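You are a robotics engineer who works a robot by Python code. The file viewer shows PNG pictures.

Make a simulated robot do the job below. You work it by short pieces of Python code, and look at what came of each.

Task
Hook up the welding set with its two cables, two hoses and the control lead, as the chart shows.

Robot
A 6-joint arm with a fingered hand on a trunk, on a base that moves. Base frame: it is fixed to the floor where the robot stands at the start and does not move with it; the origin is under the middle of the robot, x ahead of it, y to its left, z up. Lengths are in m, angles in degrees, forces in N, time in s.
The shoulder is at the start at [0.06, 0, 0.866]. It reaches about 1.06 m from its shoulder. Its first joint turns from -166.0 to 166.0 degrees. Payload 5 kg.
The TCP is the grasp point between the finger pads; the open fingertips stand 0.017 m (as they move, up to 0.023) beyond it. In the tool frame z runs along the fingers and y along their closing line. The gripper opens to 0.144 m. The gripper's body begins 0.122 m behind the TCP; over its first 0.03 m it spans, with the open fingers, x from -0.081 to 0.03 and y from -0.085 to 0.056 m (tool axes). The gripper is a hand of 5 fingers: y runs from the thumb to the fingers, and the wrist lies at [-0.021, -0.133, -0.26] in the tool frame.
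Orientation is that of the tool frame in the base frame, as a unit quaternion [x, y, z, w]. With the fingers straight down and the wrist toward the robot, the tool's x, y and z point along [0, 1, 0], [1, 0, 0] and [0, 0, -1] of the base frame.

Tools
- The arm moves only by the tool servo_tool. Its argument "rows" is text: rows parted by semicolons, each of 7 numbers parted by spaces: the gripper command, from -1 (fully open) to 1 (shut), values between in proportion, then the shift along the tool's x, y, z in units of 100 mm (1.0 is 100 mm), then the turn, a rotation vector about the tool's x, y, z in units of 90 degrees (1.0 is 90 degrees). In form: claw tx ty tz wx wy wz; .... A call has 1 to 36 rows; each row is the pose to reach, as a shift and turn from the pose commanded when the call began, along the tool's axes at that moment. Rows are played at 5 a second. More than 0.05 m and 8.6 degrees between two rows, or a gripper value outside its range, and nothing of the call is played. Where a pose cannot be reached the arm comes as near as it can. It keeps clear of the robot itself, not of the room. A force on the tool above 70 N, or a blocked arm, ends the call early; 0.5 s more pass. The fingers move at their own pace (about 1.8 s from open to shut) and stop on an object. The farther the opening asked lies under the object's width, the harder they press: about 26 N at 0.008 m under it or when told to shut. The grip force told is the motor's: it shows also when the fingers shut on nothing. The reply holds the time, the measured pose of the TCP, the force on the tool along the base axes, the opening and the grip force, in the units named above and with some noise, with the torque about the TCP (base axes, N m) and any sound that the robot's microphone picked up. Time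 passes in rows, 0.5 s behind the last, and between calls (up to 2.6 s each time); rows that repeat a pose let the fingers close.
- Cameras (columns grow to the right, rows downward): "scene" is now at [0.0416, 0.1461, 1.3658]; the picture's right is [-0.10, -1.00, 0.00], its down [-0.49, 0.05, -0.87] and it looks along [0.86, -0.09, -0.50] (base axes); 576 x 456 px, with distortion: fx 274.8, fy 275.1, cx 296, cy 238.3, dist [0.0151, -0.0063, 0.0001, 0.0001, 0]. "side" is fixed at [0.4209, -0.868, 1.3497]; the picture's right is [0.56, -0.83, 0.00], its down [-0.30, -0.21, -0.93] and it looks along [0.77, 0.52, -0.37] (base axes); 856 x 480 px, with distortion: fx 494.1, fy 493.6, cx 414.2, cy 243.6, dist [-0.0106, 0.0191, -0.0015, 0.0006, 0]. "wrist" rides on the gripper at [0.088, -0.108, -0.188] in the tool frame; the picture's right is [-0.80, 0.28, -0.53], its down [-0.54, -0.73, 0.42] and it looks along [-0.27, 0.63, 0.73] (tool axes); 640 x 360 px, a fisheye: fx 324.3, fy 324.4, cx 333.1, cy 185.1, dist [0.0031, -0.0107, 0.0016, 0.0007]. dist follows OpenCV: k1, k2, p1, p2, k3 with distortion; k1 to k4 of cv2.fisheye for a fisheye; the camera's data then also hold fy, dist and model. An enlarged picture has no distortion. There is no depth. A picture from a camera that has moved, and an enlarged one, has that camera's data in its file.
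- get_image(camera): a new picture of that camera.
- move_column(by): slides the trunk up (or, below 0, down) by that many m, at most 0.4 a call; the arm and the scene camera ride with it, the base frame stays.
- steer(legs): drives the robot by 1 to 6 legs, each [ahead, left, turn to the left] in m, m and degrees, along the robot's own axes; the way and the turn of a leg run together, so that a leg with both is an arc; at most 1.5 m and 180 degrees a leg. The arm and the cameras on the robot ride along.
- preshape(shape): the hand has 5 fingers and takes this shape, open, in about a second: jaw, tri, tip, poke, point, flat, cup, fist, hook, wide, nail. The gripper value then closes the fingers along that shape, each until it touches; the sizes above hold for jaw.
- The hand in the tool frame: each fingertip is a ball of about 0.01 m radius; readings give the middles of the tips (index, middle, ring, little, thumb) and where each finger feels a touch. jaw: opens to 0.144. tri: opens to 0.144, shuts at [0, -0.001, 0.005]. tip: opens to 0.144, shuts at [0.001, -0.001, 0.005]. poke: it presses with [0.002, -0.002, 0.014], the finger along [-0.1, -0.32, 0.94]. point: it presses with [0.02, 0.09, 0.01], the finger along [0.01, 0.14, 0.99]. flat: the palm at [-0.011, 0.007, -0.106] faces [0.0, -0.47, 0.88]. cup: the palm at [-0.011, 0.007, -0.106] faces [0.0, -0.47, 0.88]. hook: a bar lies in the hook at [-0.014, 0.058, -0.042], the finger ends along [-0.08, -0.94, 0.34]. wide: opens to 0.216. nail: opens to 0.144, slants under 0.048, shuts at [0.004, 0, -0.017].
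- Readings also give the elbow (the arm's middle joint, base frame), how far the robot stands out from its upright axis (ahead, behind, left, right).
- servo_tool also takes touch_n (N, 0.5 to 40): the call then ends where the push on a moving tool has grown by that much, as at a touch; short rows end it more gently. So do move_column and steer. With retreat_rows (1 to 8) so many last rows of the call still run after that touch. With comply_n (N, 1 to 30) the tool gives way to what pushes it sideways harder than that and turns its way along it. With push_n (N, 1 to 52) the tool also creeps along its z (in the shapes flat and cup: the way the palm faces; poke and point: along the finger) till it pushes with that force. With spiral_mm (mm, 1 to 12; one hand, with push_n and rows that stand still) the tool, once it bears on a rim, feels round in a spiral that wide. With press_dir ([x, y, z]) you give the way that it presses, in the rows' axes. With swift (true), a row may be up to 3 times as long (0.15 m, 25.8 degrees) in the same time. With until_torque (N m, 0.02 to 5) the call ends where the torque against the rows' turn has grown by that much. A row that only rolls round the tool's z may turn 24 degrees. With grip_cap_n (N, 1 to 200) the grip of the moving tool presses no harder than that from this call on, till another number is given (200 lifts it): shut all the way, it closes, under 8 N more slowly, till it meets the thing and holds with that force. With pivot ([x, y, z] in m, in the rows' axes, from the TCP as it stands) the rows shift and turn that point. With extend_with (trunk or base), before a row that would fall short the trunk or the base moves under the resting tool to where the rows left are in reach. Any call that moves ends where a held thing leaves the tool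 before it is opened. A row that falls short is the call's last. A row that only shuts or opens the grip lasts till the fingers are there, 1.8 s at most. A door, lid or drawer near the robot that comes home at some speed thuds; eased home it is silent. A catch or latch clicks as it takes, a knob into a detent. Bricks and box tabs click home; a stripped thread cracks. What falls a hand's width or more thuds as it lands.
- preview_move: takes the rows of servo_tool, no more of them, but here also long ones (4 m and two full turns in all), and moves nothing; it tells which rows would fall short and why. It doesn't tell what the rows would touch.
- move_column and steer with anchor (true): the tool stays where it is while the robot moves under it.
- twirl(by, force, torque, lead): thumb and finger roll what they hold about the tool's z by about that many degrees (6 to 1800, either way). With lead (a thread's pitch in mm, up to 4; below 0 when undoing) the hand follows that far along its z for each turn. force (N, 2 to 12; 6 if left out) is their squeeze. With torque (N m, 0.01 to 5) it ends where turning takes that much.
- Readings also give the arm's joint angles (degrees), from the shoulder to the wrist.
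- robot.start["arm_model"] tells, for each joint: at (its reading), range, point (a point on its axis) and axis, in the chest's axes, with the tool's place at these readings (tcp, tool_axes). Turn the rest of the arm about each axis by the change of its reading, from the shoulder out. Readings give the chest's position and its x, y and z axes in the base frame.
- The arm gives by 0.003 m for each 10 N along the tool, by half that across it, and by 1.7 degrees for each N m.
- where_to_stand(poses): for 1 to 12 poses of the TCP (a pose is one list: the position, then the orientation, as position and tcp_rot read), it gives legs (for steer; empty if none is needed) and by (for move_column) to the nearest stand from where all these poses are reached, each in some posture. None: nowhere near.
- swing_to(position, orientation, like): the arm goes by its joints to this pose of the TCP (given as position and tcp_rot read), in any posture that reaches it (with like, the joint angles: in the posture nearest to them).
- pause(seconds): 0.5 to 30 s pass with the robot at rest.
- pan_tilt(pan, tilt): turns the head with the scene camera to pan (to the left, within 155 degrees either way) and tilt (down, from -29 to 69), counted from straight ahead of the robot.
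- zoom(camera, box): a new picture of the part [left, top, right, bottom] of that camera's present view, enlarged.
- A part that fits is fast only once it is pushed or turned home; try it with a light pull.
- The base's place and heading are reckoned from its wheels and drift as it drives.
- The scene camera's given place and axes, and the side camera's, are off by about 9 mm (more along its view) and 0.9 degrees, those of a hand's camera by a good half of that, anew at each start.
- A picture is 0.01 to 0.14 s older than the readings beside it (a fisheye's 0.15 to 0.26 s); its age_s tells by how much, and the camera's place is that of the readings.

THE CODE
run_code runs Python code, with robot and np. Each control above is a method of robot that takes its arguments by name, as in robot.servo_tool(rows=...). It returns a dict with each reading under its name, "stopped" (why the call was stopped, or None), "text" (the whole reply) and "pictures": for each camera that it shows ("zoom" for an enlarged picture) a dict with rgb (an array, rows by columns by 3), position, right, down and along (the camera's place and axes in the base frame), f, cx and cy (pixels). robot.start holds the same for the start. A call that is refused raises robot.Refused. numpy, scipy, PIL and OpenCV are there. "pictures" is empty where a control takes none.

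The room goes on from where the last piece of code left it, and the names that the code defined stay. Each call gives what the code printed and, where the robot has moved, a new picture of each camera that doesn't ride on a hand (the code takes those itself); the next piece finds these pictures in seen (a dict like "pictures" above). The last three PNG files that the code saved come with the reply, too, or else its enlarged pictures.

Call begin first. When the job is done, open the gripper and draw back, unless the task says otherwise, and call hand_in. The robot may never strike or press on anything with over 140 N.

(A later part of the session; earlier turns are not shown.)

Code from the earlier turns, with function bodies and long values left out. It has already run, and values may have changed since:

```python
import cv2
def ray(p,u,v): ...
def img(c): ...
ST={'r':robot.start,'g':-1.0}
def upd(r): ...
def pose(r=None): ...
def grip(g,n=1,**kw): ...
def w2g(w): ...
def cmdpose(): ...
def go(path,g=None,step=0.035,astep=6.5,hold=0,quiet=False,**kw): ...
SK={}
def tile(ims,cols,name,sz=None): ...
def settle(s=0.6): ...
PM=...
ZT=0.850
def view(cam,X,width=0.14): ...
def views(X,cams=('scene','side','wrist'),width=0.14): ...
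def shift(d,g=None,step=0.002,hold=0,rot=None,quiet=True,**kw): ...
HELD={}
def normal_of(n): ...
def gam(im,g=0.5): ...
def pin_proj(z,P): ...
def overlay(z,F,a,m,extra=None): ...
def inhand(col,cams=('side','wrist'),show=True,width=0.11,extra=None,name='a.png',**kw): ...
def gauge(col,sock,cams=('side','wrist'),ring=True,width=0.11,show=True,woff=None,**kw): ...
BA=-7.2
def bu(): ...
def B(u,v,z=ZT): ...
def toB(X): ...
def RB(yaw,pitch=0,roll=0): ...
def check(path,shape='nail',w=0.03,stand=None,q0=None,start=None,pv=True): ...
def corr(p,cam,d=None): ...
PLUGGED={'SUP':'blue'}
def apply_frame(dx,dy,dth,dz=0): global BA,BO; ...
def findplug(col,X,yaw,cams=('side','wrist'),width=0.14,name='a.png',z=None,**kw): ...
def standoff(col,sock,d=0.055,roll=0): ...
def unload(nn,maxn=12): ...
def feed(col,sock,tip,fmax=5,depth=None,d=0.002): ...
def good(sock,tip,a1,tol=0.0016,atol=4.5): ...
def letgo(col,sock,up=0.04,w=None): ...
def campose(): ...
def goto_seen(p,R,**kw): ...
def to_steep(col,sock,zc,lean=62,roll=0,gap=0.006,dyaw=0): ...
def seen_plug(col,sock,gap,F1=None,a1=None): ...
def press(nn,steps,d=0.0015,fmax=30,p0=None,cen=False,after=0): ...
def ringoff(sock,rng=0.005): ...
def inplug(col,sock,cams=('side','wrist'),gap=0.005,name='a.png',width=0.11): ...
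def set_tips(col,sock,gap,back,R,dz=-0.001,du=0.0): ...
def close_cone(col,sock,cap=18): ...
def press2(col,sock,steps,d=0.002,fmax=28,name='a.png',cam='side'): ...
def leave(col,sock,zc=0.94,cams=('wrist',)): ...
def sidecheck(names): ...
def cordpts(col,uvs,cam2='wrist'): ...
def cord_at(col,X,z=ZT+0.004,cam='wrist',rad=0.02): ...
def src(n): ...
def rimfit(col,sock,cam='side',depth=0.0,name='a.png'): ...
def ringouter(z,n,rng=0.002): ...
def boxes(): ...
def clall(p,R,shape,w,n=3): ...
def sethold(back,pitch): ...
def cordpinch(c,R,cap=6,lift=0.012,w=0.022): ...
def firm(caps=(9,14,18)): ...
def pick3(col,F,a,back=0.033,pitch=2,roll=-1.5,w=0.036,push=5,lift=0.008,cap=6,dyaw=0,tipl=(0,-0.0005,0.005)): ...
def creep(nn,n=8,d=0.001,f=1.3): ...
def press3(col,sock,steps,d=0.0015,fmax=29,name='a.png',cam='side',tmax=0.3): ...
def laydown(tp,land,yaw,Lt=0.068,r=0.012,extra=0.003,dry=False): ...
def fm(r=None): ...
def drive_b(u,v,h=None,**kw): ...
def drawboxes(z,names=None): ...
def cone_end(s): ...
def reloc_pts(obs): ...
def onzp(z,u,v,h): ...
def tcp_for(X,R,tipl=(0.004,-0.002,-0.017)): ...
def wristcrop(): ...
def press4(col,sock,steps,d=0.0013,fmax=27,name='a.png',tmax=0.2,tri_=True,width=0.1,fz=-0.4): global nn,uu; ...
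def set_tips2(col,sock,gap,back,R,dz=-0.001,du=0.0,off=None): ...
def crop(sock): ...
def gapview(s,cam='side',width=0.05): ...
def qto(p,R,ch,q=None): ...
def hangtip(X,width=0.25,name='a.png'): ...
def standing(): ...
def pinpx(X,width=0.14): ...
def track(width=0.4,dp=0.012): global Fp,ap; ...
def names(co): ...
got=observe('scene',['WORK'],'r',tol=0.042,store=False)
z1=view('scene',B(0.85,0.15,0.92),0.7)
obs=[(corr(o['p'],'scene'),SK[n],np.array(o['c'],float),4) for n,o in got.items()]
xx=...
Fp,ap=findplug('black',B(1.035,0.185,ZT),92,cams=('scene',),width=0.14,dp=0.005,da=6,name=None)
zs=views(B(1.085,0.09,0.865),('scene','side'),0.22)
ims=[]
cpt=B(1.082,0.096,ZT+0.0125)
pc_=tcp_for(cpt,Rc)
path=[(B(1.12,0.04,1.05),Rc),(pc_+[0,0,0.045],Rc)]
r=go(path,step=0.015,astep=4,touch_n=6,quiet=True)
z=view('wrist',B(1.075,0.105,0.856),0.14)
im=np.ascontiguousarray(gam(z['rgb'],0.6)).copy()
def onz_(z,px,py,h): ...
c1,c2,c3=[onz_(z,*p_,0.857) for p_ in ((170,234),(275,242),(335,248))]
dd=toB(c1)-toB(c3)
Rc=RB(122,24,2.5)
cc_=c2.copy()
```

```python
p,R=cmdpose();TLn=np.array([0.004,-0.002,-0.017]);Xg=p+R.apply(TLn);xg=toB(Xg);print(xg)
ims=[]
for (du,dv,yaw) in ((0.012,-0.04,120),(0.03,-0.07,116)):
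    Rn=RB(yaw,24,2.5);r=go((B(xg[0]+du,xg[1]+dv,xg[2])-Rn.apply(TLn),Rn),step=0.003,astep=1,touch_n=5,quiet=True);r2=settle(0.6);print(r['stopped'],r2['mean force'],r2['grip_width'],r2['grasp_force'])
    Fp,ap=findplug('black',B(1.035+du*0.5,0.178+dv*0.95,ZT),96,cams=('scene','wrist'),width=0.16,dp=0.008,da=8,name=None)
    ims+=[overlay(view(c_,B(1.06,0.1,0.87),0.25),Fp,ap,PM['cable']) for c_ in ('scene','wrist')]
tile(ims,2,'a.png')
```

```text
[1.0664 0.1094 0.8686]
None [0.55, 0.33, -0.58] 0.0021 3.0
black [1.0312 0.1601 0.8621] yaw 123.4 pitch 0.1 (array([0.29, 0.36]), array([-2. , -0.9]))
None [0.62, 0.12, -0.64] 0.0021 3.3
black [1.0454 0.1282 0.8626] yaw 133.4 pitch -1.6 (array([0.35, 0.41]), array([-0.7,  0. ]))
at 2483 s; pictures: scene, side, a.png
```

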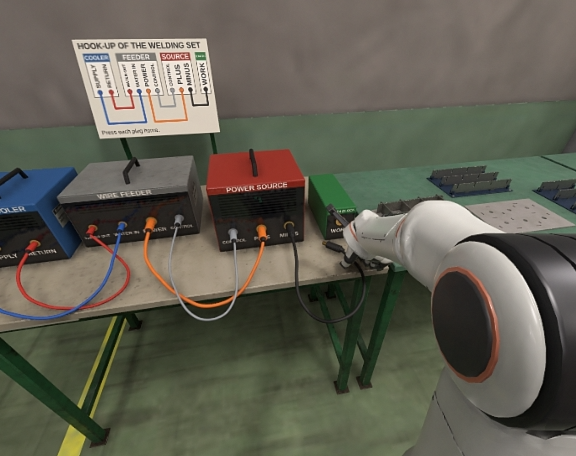

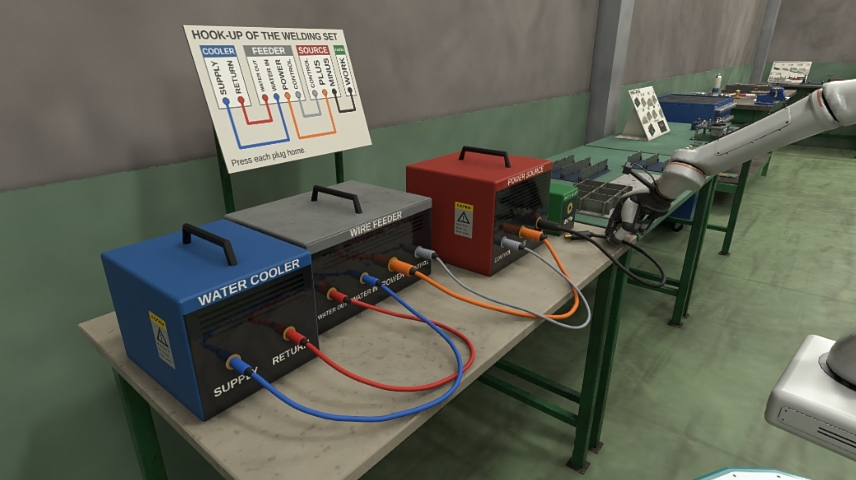

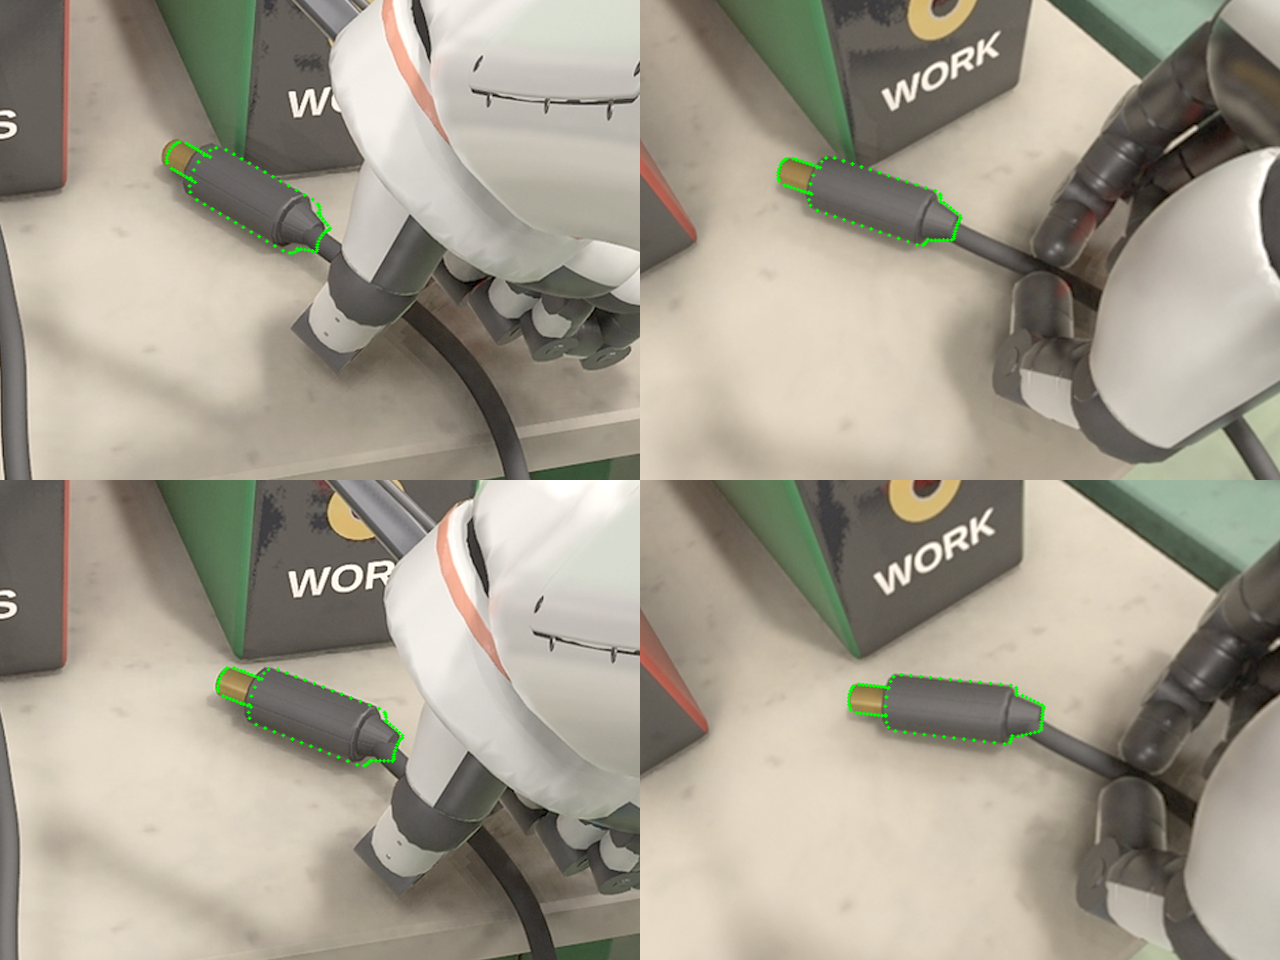

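```python
for yaw in (105,112,119,126,133):
    out=[]
    for tu,tv in ((1.068,0.104),(1.07,0.09),(1.07,0.08),(1.07,0.07),(1.09,0.09),(1.09,0.08),(1.11,0.09),(1.11,0.08)):
        R=RB(yaw,4,-1);pg_=B(tu,tv,ZT+0.0125)-R.apply([0,-0.0005,0.005])
        c_=[x for x in clall(pg_,R,'tri',0.038,n=4) if x[2]!='table'][0];out.append((c_[0],c_[1][:3]))
    print(yaw,out)
```

```text
105 [(-3, 'cam'), (11, 'cam'), (21, 'cam'), (31, 'cam'), (11, 'cam'), (21, 'cam'), (11, 'cam'), (21, 'cam')]
112 [(13, 'cam'), (27, 'cam'), (37, 'cam'), (47, 'cam'), (28, 'cam'), (38, 'cam'), (28, 'cam'), (38, 'cam')]
119 [(16, 'ind'), (30, 'ind'), (40, 'ind'), (50, 'ind'), (30, 'ind'), (40, 'ind'), (30, 'ind'), (40, 'ind')]
126 [(12, 'ind'), (26, 'ind'), (36, 'ind'), (46, 'ind'), (26, 'ind'), (36, 'ind'), (26, 'ind'), (36, 'ind')]
133 [(9, 'ind'), (23, 'ind'), (33, 'ind'), (43, 'ind'), (23, 'ind'), (33, 'ind'), (23, 'ind'), (33, 'ind')]
at 2483 s; pictures: none, as the robot has not moved
```

```python
Rn=RB(114,24,2.5);r=go((B(xg[0]+0.033,xg[1]-0.08,xg[2]-0.004)-Rn.apply(TLn),Rn),step=0.002,astep=1,touch_n=4,quiet=True);settle(0.5)
r=grip(w2g(0.02),4,grip_cap_n=200);settle(1.5)
ims=[gam(view('scene',B(1.06,0.05,0.87),0.35)['rgb'],0.6)]
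r=shift([0,0,0.05],step=0.004,touch_n=4);print(r['stopped']);settle(1.5)
Fp,ap=findplug('black',B(1.065,0.1,ZT),130,cams=('scene','wrist'),width=0.18,dp=0.010,da=10,name=None)
ims+=[overlay(view(c_,B(1.06,0.07,0.87),0.35),Fp,ap,PM['cable']) for c_ in ('scene','wrist','side')]
tile(ims,2,'a.png')
```

```text
None
black [1.0559 0.1173 0.8635] yaw 130.5 pitch 1.8 (array([0.06, 0.  ]), array([0.1, 0. ]))
at 2493 s; pictures: scene, side, a.png
```

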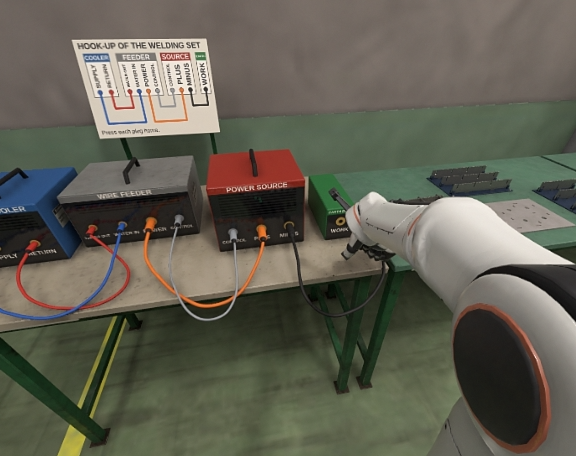

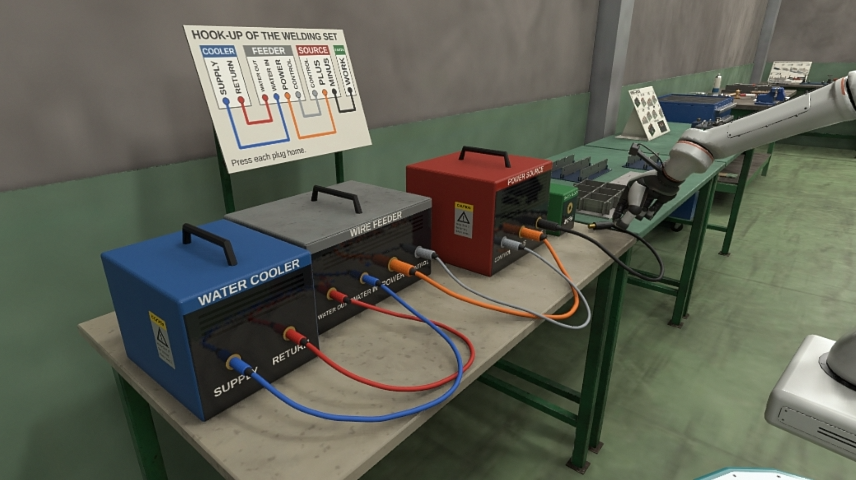

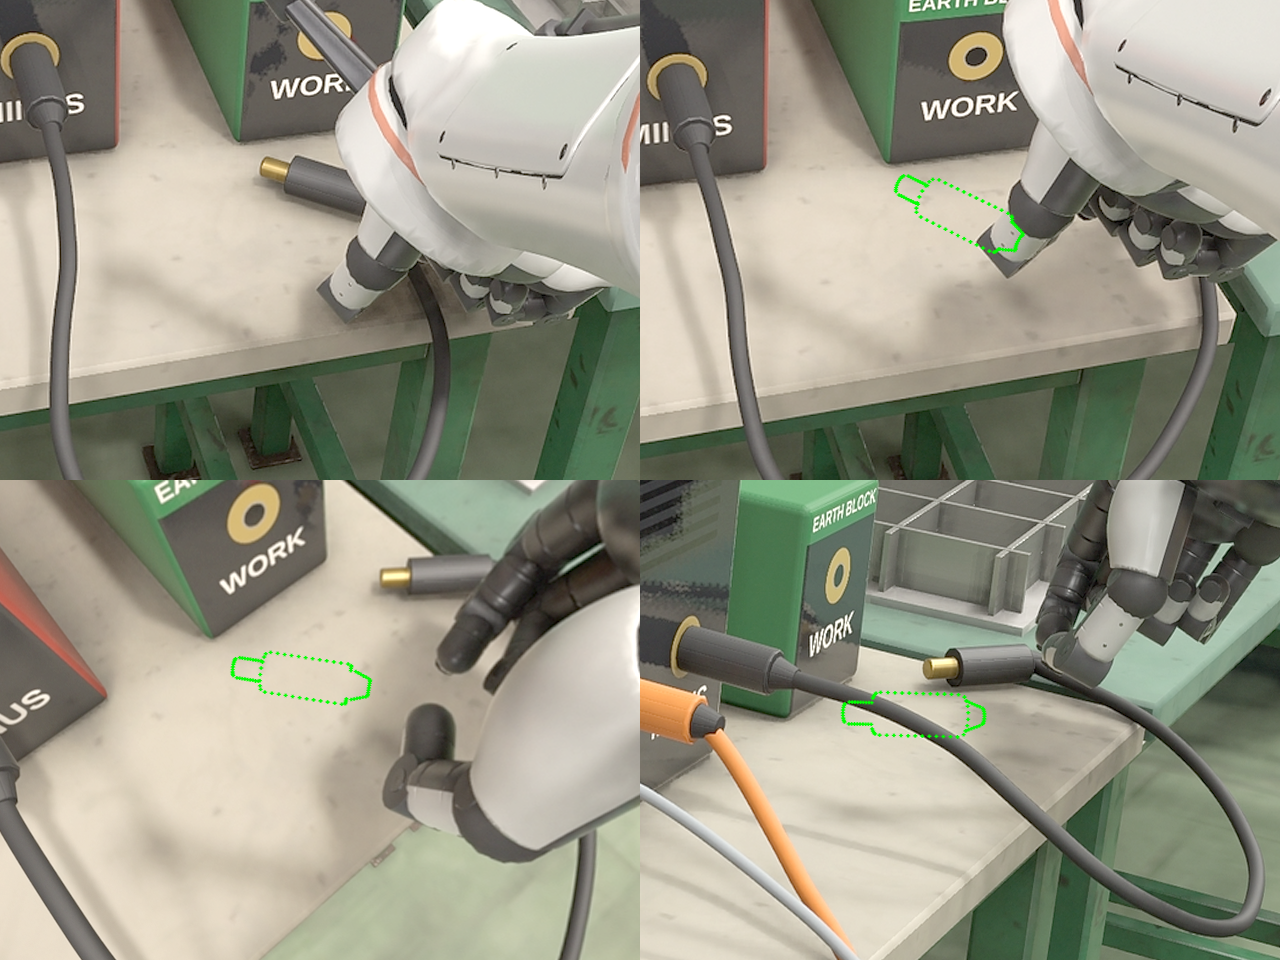

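```python
r=shift([0,0,0.05],step=0.008,touch_n=4)
go((B(1.16,0.05,1.0),RB(120,8)),step=0.012,astep=3,quiet=True)
upd(robot.preshape(shape='tri'));ST['g']=-1;ST['cmd']=None;grip(w2g(0.038),3,grip_cap_n=200);settle(1);ST['cmd']=pose()
Fp,ap=findplug('black',B(1.165,0.09,ZT),138,cams=('side','wrist'),width=0.18,dp=0.010,da=10,name=None)
ims=[overlay(view(c_,B(1.17,0.07,0.86),0.22),Fp,ap,PM['cable']) for c_ in ('scene','wrist','side')]
tile(ims+[gam(img('wrist')['rgb'],0.7)],2,'a.png')
```

```text
black [1.1642 0.1137 0.8624] yaw 142.9 pitch 1.3 (array([0.43, 0.24]), array([-0.3,  0.6]))
at 2502 s; pictures: scene, side, a.png
```

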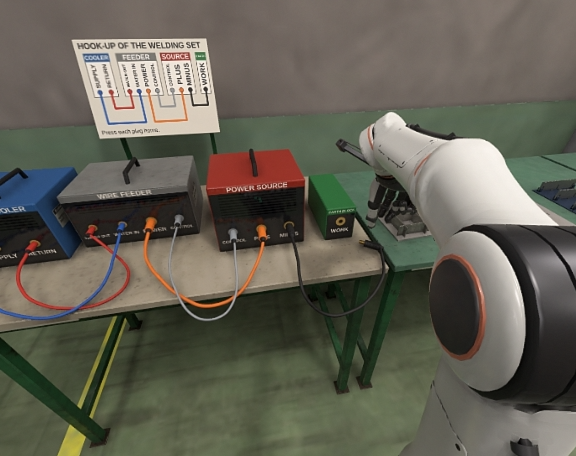

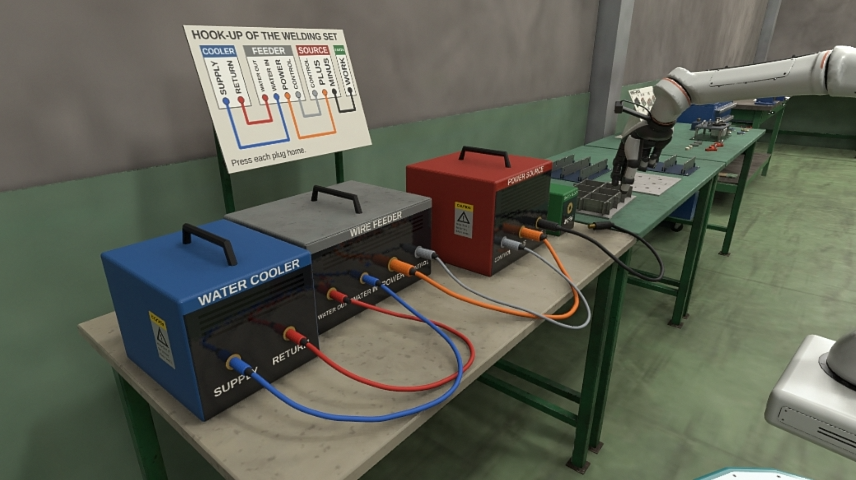

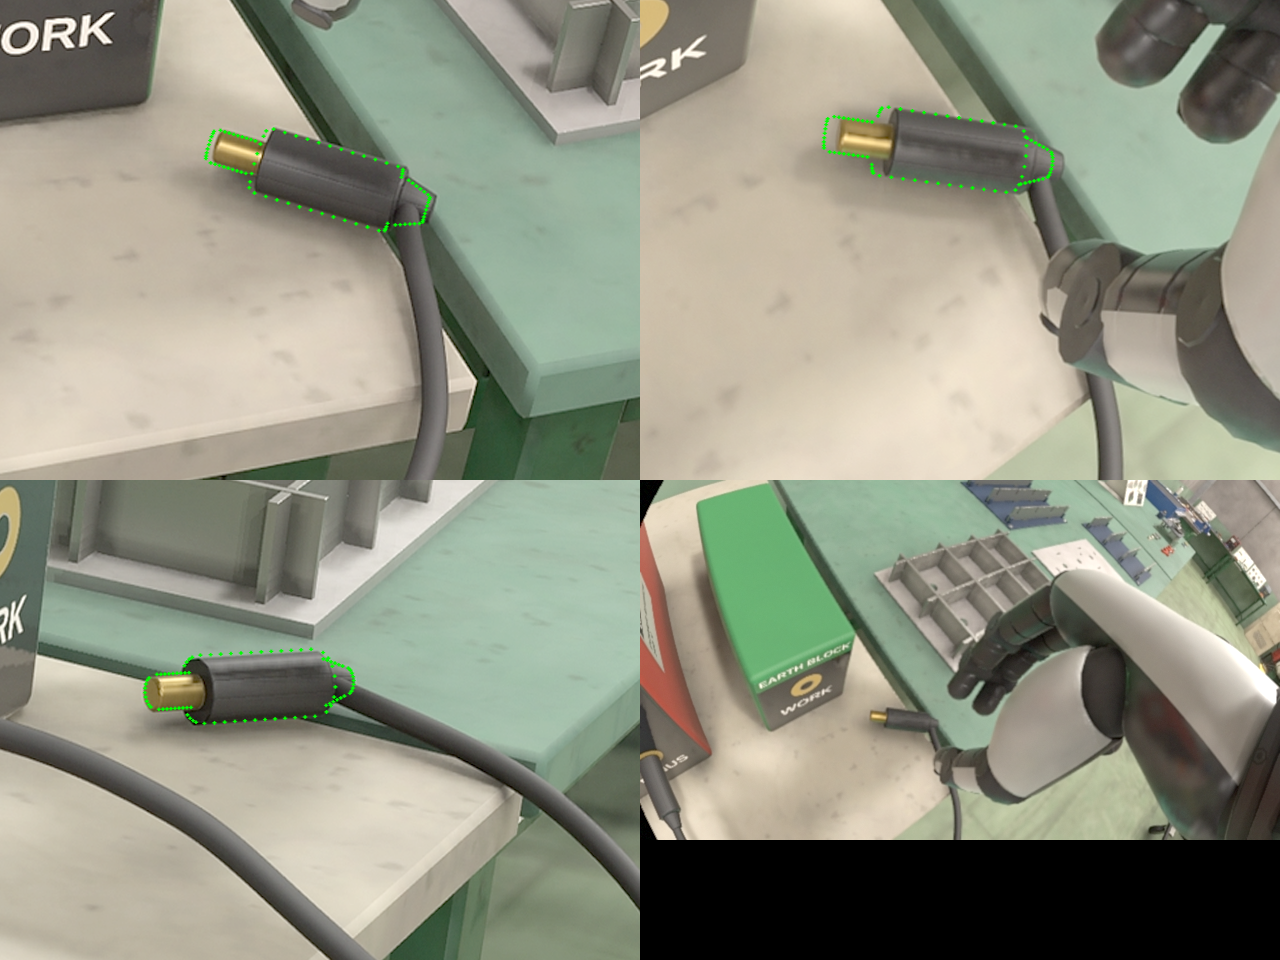

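```python
_boxes_prev=boxes
def boxes():
    U_,V_=bu();M_=np.array([U_,V_,[0,0,1.]])
    return _boxes_prev()+[('tray',B(1.45,0.222,0.88),M_,np.array([0.17,0.108,0.03])),('earth2',B(1.095,0.28,0.9125),M_,np.array([0.049,0.114,0.0625]))]
for yaw in (128,135,143):
    R=RB(yaw,4,-1);pg_=B(1.194,0.092,ZT+0.0125)-R.apply([0,-0.0005,0.005]);print(yaw,clall(pg_,R,'tri',0.038,n=4))
R=RB(137,4,-1);pg_=B(1.194,0.092,ZT+0.0125)-R.apply([0,-0.0005,0.005])
check([(pg_+[0,0,0.05],R),(pg_,R)],'tri',0.038)
r=go((pg_+[0,0,0.045],R),step=0.01,astep=3,touch_n=5,quiet=True);print(r['stopped']);settle(1)
Fp,ap=findplug('black',B(1.187,0.097,ZT),143,cams=('wrist',),width=0.12,dp=0.004,da=5,name=None)
ims=[overlay(view(c_,B(1.19,0.09,0.87),w_),Fp,ap,PM['cable']) for c_,w_ in (('wrist',0.13),('side',0.25))]
tile(ims,2,'a.png')
```

```text
128 [(2, 'thumb', 'table'), (39, 'curled', 'tray'), (68, 'index', 'earth2'), (71, 'index', 'earth')]
135 [(2, 'thumb', 'table'), (35, 'curled', 'tray'), (64, 'index', 'earth2'), (67, 'index', 'earth')]
143 [(2, 'thumb', 'table'), (30, 'curled', 'tray'), (58, 'index', 'earth2'), (61, 'index', 'earth')]
[1.195 0.092 0.917] [ 13.  14.  96. -31.  42.  27.] min|j6| 42 maxj4 96 (0.061, 'index', 'tray') 
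[1.195 0.092 0.867] [ 13.  16. 100. -33.  35.  34.] min|j6| 35 maxj4 100 (0.034, 'curled', 'tray') 
every row is in reach
None
black [1.1686 0.1127 0.8627] yaw 143.5 pitch 2.3 (array([0.4]), array([], dtype=float64))
at 2508 s; pictures: scene, side, a.png
```

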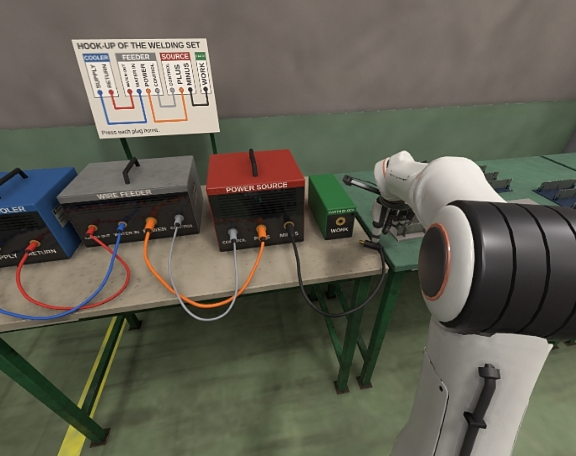

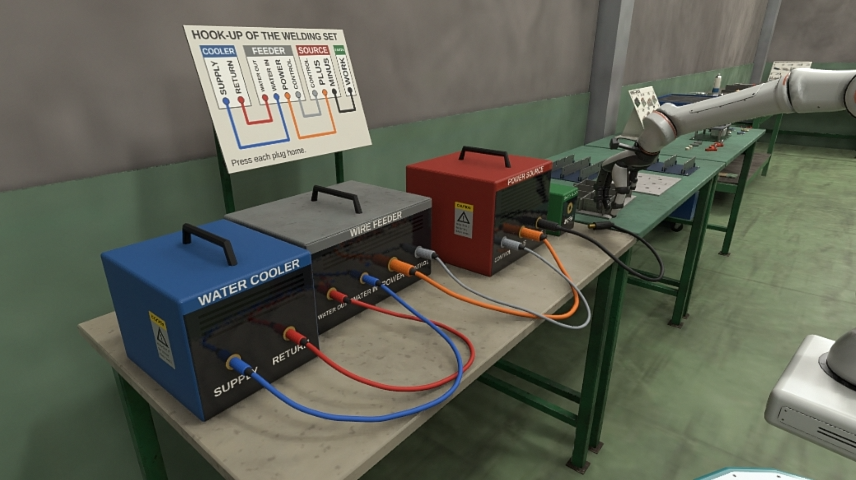

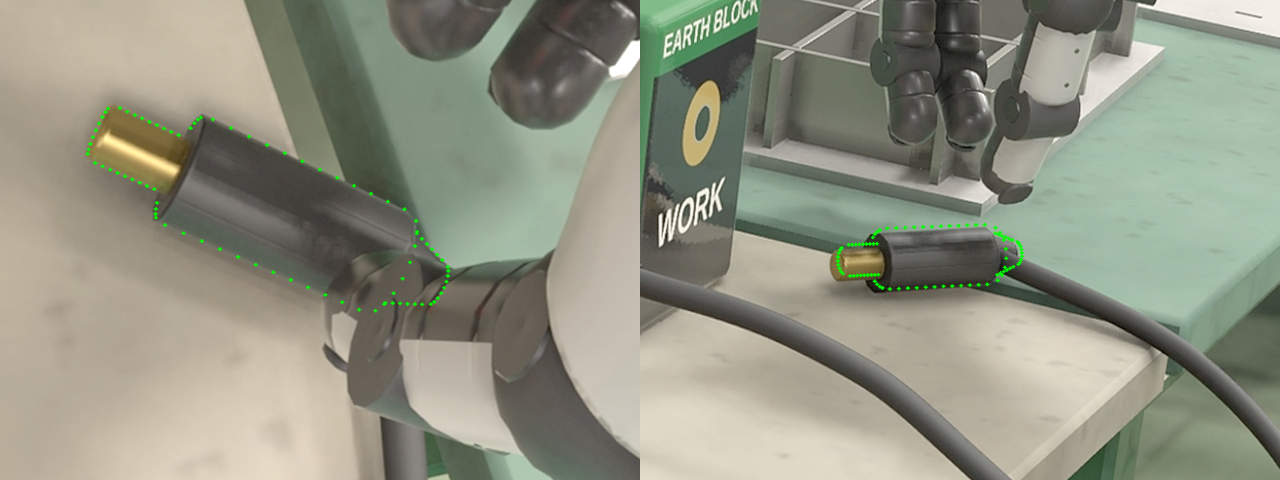

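```python
ok=pick3('black',Fp,ap,back=0.0325,pitch=3,roll=-1,w=0.037,push=5,lift=0.007,cap=6,dyaw=-2)
print(ok)
if ok:
    firm((10,16,22))
    F1,a1=inhand('black',cams=('wrist','side'),show=False)
    tile(HELD['ims']+[HELD['i0']],2,'a.png')
```

```text
err [0.9515 1.0049 0.1989] [ 0.15 -0.04  0.06]
down to 1.1 mm [-0.18, -0.41, -0.18] [None, None, None, None, [0.0048, -0.0309, 0.0153]]
shut 0.0162 5.5 [[0.0115, 0.0048, 0.0065], [-0.0131, 0.0077, 0.0058], None, None, [0.0018, -0.0225, 0.01]] [[0.0126, 0.014, 0.006], [-0.0125, 0.0143, 0.0064], [-0.0359, -0.0076, -0.0919], [-0.0518, -0.0079, -0.0999], [-0.0004, -0.0264, 0.0045]] [-1.6, -0.9, 5.9] 0.7988985625423384
lifted 0.0164 5.7 [-0.19, 0.0, -0.47] [[0.0124, 0.0044, 0.0058], [-0.0131, 0.0066, 0.0063], None, None, [0.0018, -0.0169, 0.0055]]
True
10 0.0152 10.0 [[0.0119, 0.0053, 0.006], [-0.0124, 0.0072, 0.0052], None, None, [0.0009, -0.0173, 0.0048]]
16 0.0153 15.7 [[0.012, 0.0041, 0.0062], [-0.0132, 0.0071, 0.0046], None, None, [0.0015, -0.0184, 0.0052]]
22 0.0141 22.5 [[0.012, 0.005, 0.007], [-0.0124, 0.0072, 0.0051], None, None, [0.0005, -0.0173, 0.005]]
in hand [ 0.0246 -0.0048  0.0105] [ 0.994  -0.0936  0.056 ] world [ 1.8657 -0.4756  0.863 ] yaw 142.4 pitch -0.5 (array([0.35, 0.29]), array([-3.4, -0.8]))
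at 2522 s; pictures: scene, side, a.png
```

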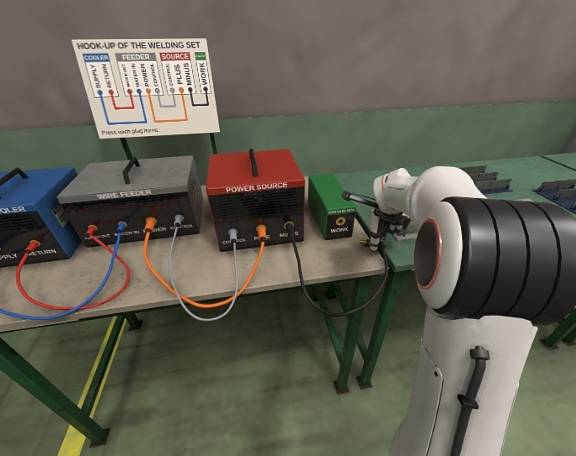

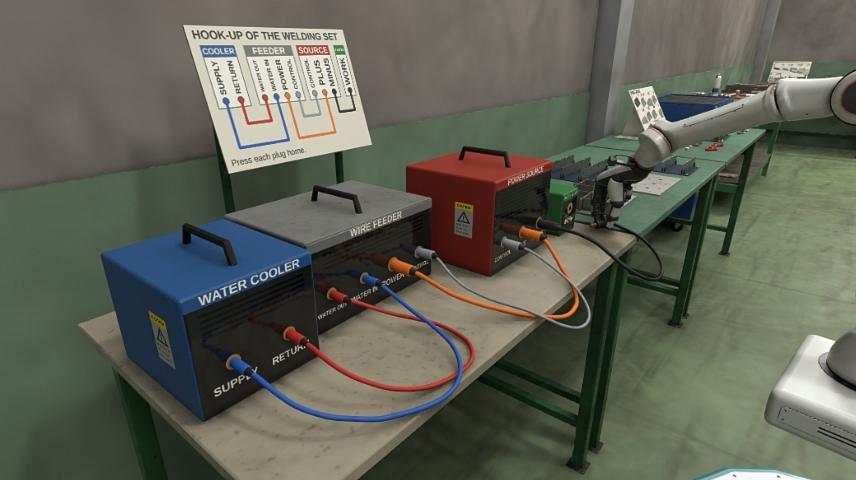

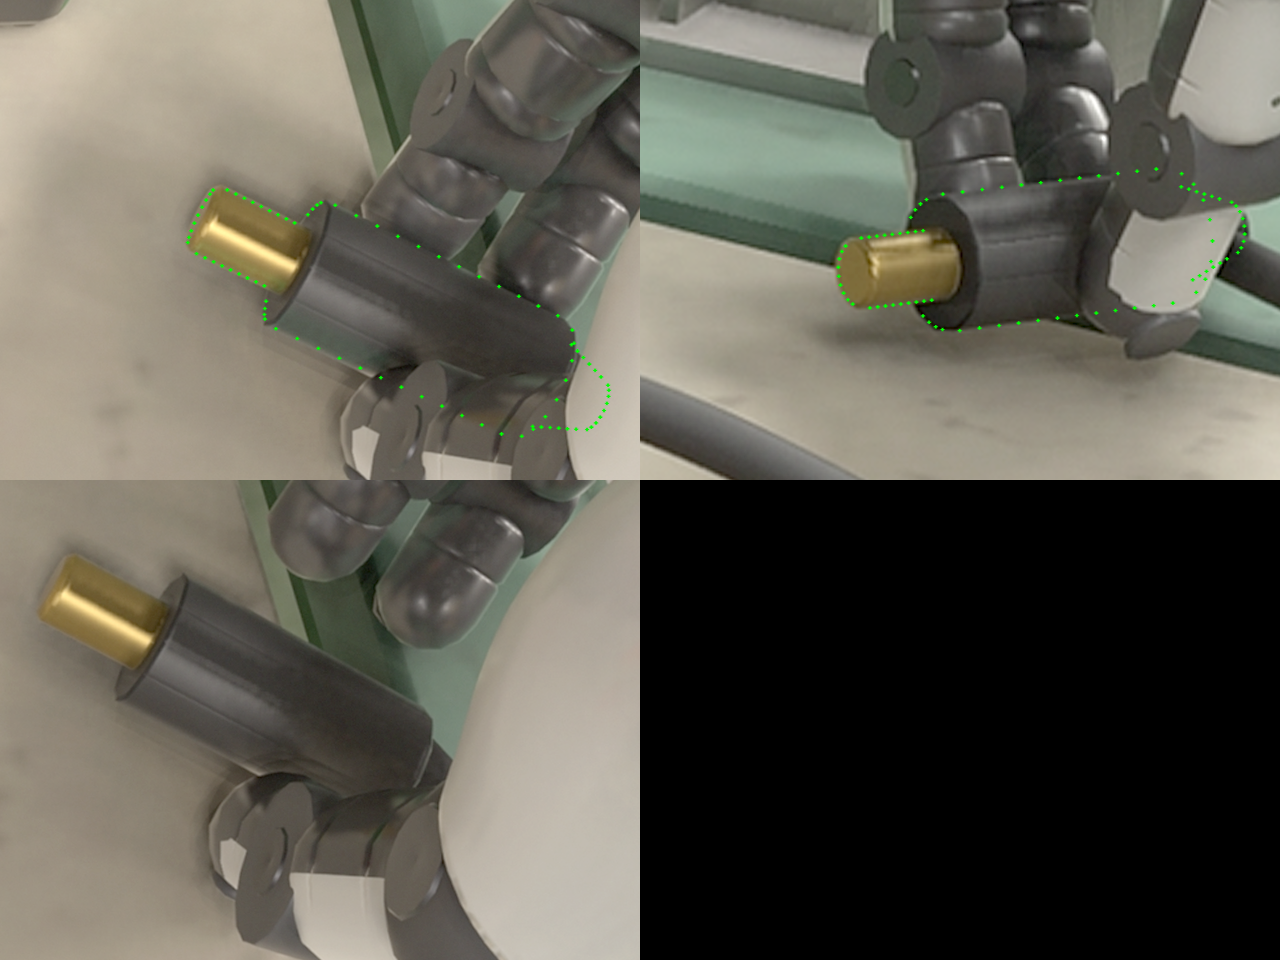

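```python
col,sock='black','WORK';nn=normal_of(sock);uu=np.cross(nn,[0,0,1.]);print(np.degrees(np.arctan2(nn[1],nn[0]))-BA,toB(SK[sock]))
for roll in (5,12,20):
    print(roll,clall(*standoff(col,sock,0.06,roll),'tri',0.024,n=3),clall(*standoff(col,sock,-0.013,roll),'tri',0.024,n=4))
p,R=pose();so=standoff(col,sock,0.06,14)
path=[(p+[0,0,0.04],R),(B(1.15,0.055,0.945),RB(112,3,8)),so]
check(path+[standoff(col,sock,-0.013,14)],'tri',0.024)
r=go(path,step=0.006,astep=2,touch_n=6,quiet=True);print(r['stopped'],r['grasp_force'],r.get('touch'));settle(1)
tip,a1=gauge(col,sock,width=0.14)
```

```text
90.42942847501051 [1.0951 0.1647 0.9237]
5 [(50, 'camera', 'source'), (67, 'index', 'table'), (79, 'index', 'earth')] [(6, 'index', 'earth'), (7, 'index', 'earth2'), (48, 'camera', 'source'), (67, 'index', 'table')]
12 [(63, 'index', 'table'), (73, 'camera', 'source'), (79, 'index', 'earth')] [(6, 'index', 'earth'), (7, 'index', 'earth2'), (63, 'index', 'table'), (71, 'wrist', 'source')]
20 [(60, 'index', 'table'), (79, 'index', 'earth'), (80, 'index', 'earth2')] [(6, 'index', 'earth'), (7, 'index', 'earth2'), (60, 'index', 'table'), (87, 'thumb', 'source')]
[1.195 0.098 0.912] [ 13.  15.  94. -27.  40.  21.] min|j6| 37 maxj4 96 (0.047, 'curled', 'tray') 
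[1.15  0.055 0.945] [  6.  13.  89. -45.  71.  46.] min|j6| 47 maxj4 94 (0.058, 'index', 'earth2') 
[1.1   0.061 0.932] [  1.  21.  80. -51.  93.  66.] min|j6| 78 maxj4 86 (0.077, 'index', 'earth') 
[1.1   0.134 0.932] [  0.  35.  59. -55. 102.  60.] min|j6| 95 maxj4 74 (0.006, 'index', 'earth') 
every row is in reach
None 22.0 [[0.0133, 0.0051, 0.0069], [-0.0124, 0.0069, 0.0057], None, None, [0.0015, -0.0178, 0.005]]
ring [-1.3 -3.9 -0.6] 0.2
tip-socket (right,in,up) mm [  1.4 -52.8   2.2] yaw err -0.1 pitch 0.3 hand [ 0.0282 -0.0067  0.0084] [ 0.9943 -0.0929  0.0524] (array([0.31, 0.41]), array([-1.,  0.]))
at 2532 s; pictures: scene, side, a.png
```

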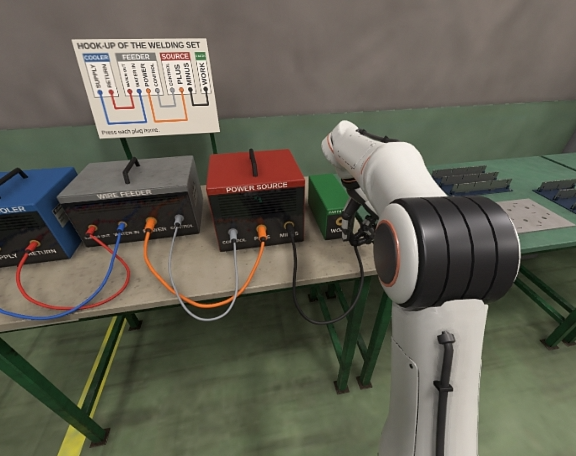

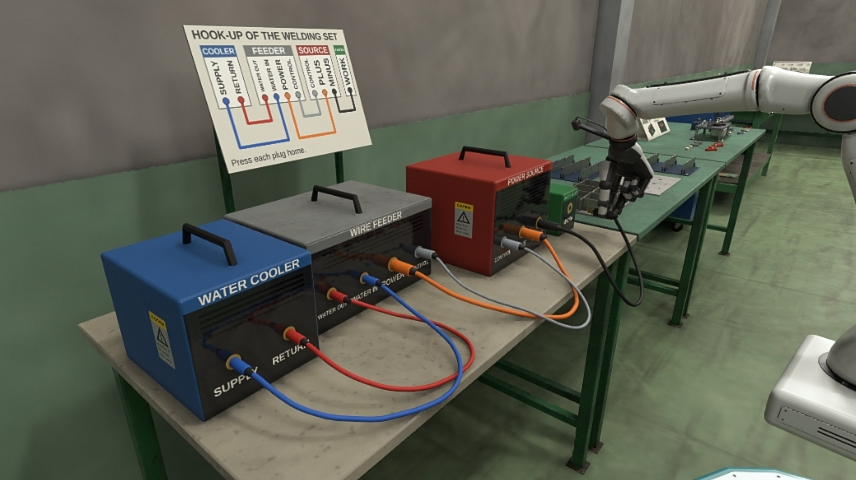

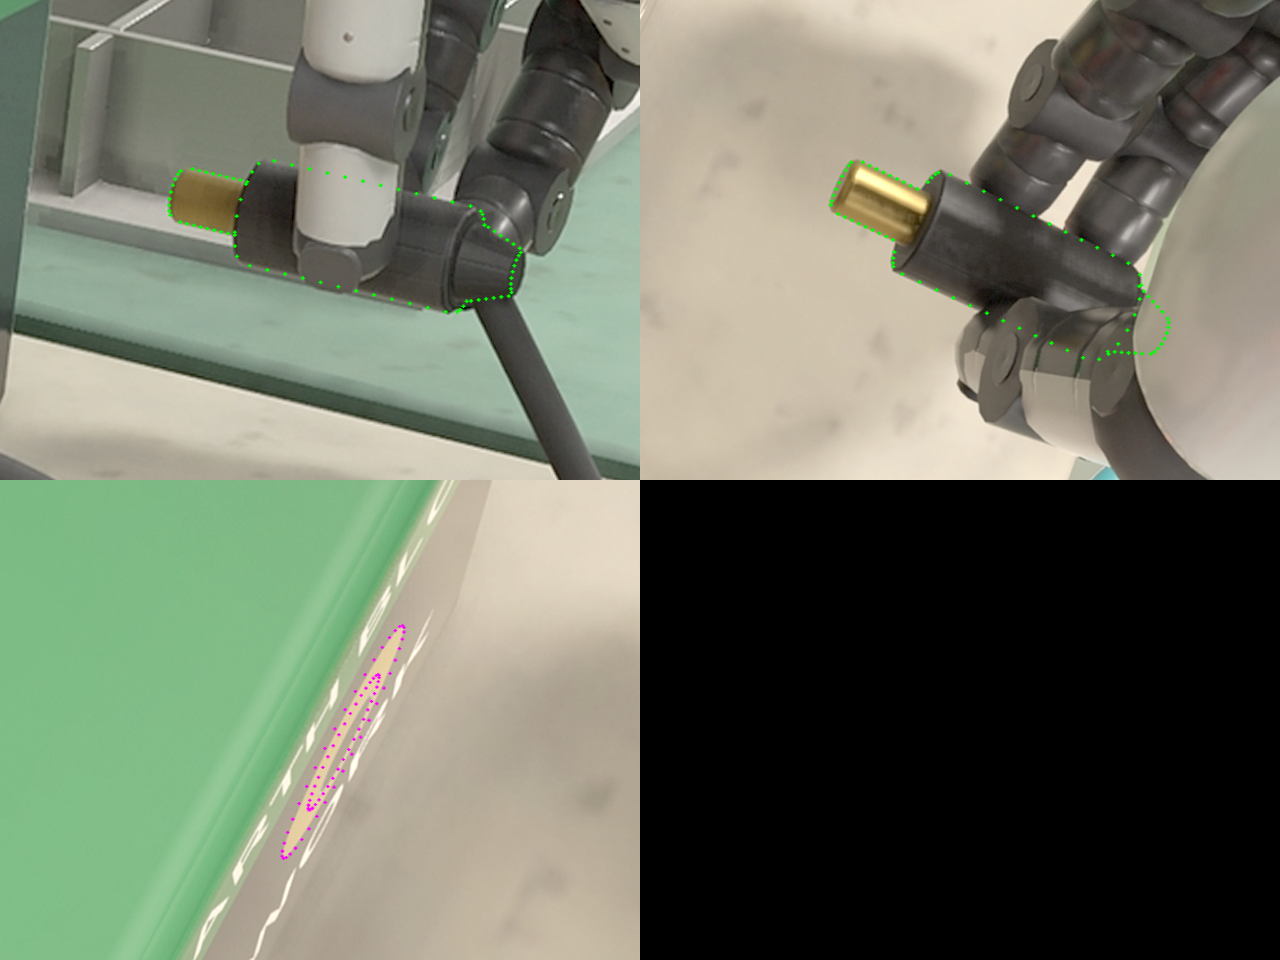

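```python
def blockpos():
    z=view('side',B(1.05,0.165,0.96),0.09);return z
ZB0=blockpos();print(ringouter(view('side',SK[sock],0.06),sock,0.004))
r=shift(SK[sock]-nn*0.006-tip,step=0.004,touch_n=5);print(r['stopped']);settle(1)
ims=[gam(view('side',SK[sock]-nn*0.008,0.06)['rgb'],0.6)]
x,f_=creep(nn,9)
ims+=[gam(view('side',SK[sock]-nn*0.008,0.06)['rgb'],0.6)]
tile(ims,2,'b.png');print(fm())
rimfit(col,sock)
```

```text
(array([-0.    , -0.    , -0.0001]), 0.7)
None
crept 8.0 mm, force 1.3
[ 1.6388 -1.3698 -1.36  ]
ring [0. 0. 0.] 0.4 pin right -0.1 up -0.3 score 0.91
at 2544 s; pictures: scene, side, b.png, a.png
```

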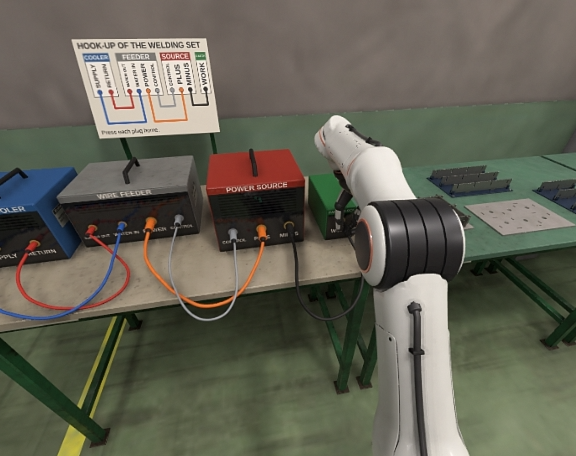

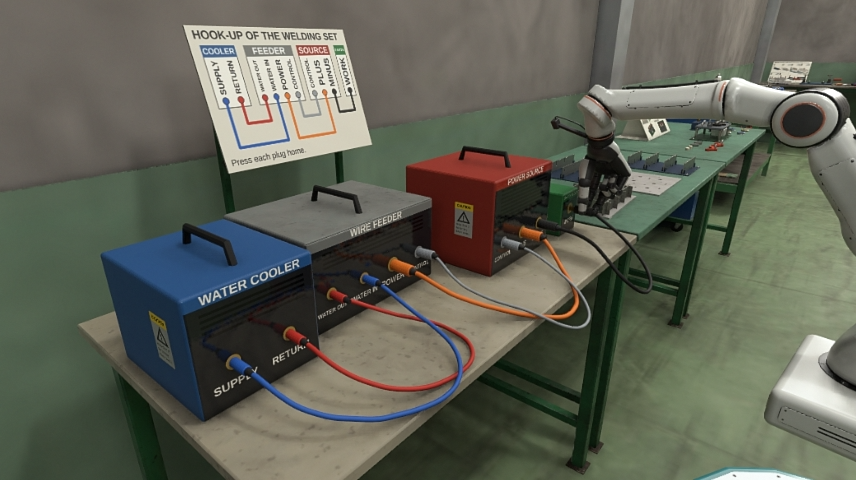

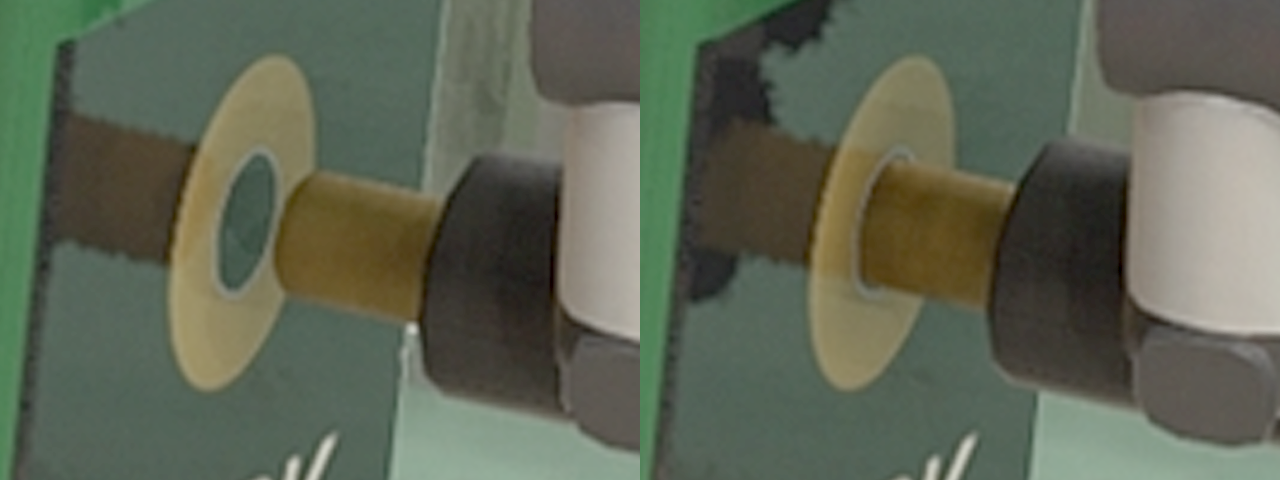

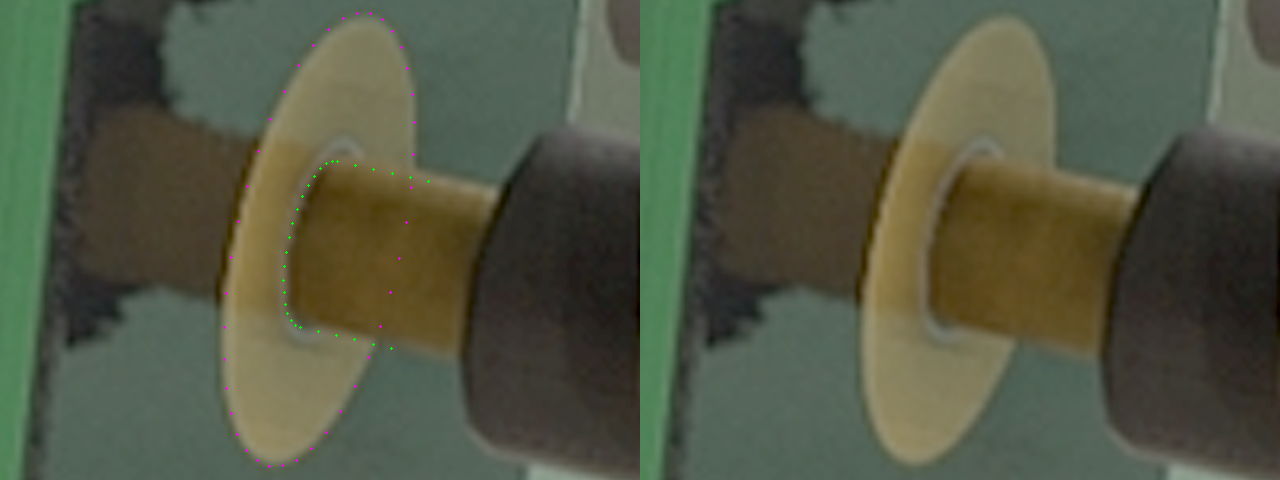

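```python
pc=pose()[0].copy()
shift(uu*0.0005,step=0.001,hold=2)
for k in range(10):
    press(nn,1,d=0.002,fmax=11,cen=True,p0=pc);f_=fm()
    o_=ringouter(view('side',SK[sock],0.06),sock,0.004);print('   ring',(o_[0]*1000).round(1),o_[1])
    if -f_[1]>10.5 or np.linalg.norm(o_[0])>0.0015: break
    if abs(f_[0])>0.8 or abs(f_[2]+0.7)>0.9: shift(uu*np.clip(f_[0]*0.00025,-0.0005,0.0005)+np.array([0,0,np.clip((f_[2]+0.7)*0.00025,-0.0005,0.0005)]),step=0.001,hold=1)
print(ST['r'].get('touch'))
PLUGGED[sock]=col;gv=gapview(sock);PLUGGED.pop(sock)
tile([gv,gam(view('side',SK[sock]-nn*0.025+[0,0,0.02],0.16)['rgb'],0.6)],2,'a.png')
```

```text
2:(1 -0.8 -1) T [0.0, -0.02, -0.07] tips [ 12  12   6  -1 -24   4]
   ring [0. 0. 0.] 0.39
4:(1 -2.5 -1) T [-0.02, 0.0, 0.01] tips [ 12  12   6  -1 -24   4]
   ring [0. 0. 0.] 0.39
5:(1 -6.8 -1) T [-0.08, -0.01, -0.01] tips [ 12  12   6  -1 -24   4]
   ring [0. 0. 0.] 0.38
8:(1 -4.4 -1) T [-0.05, -0.01, 0.03] tips [ 12  12   6  -1 -24   4]
   ring [-0.   0.1  0.1] 0.43
9:(0 -5.1 -0) T [-0.02, 0.01, 0.02] tips [ 12  12   6  -2 -25   5]
   ring [-0.   0.1 -0. ] 0.45
11:(0 -8.3 0) T [0.02, 0.02, 0.08] tips [ 12  12   6  -1 -26   4]
   ring [0. 0. 0.] 0.44
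13:(0 -10.5 0) T [-0.05, 0.0, 0.1] tips [ 12  12   6  -1 -26   4]
   ring [0. 0. 0.] 0.45
[[0.0119, 0.0053, 0.0065], [-0.0136, 0.0067, 0.0047], None, None, [0.0006, -0.0181, 0.0049]]
at 2553 s; pictures: scene, side, a.png
```

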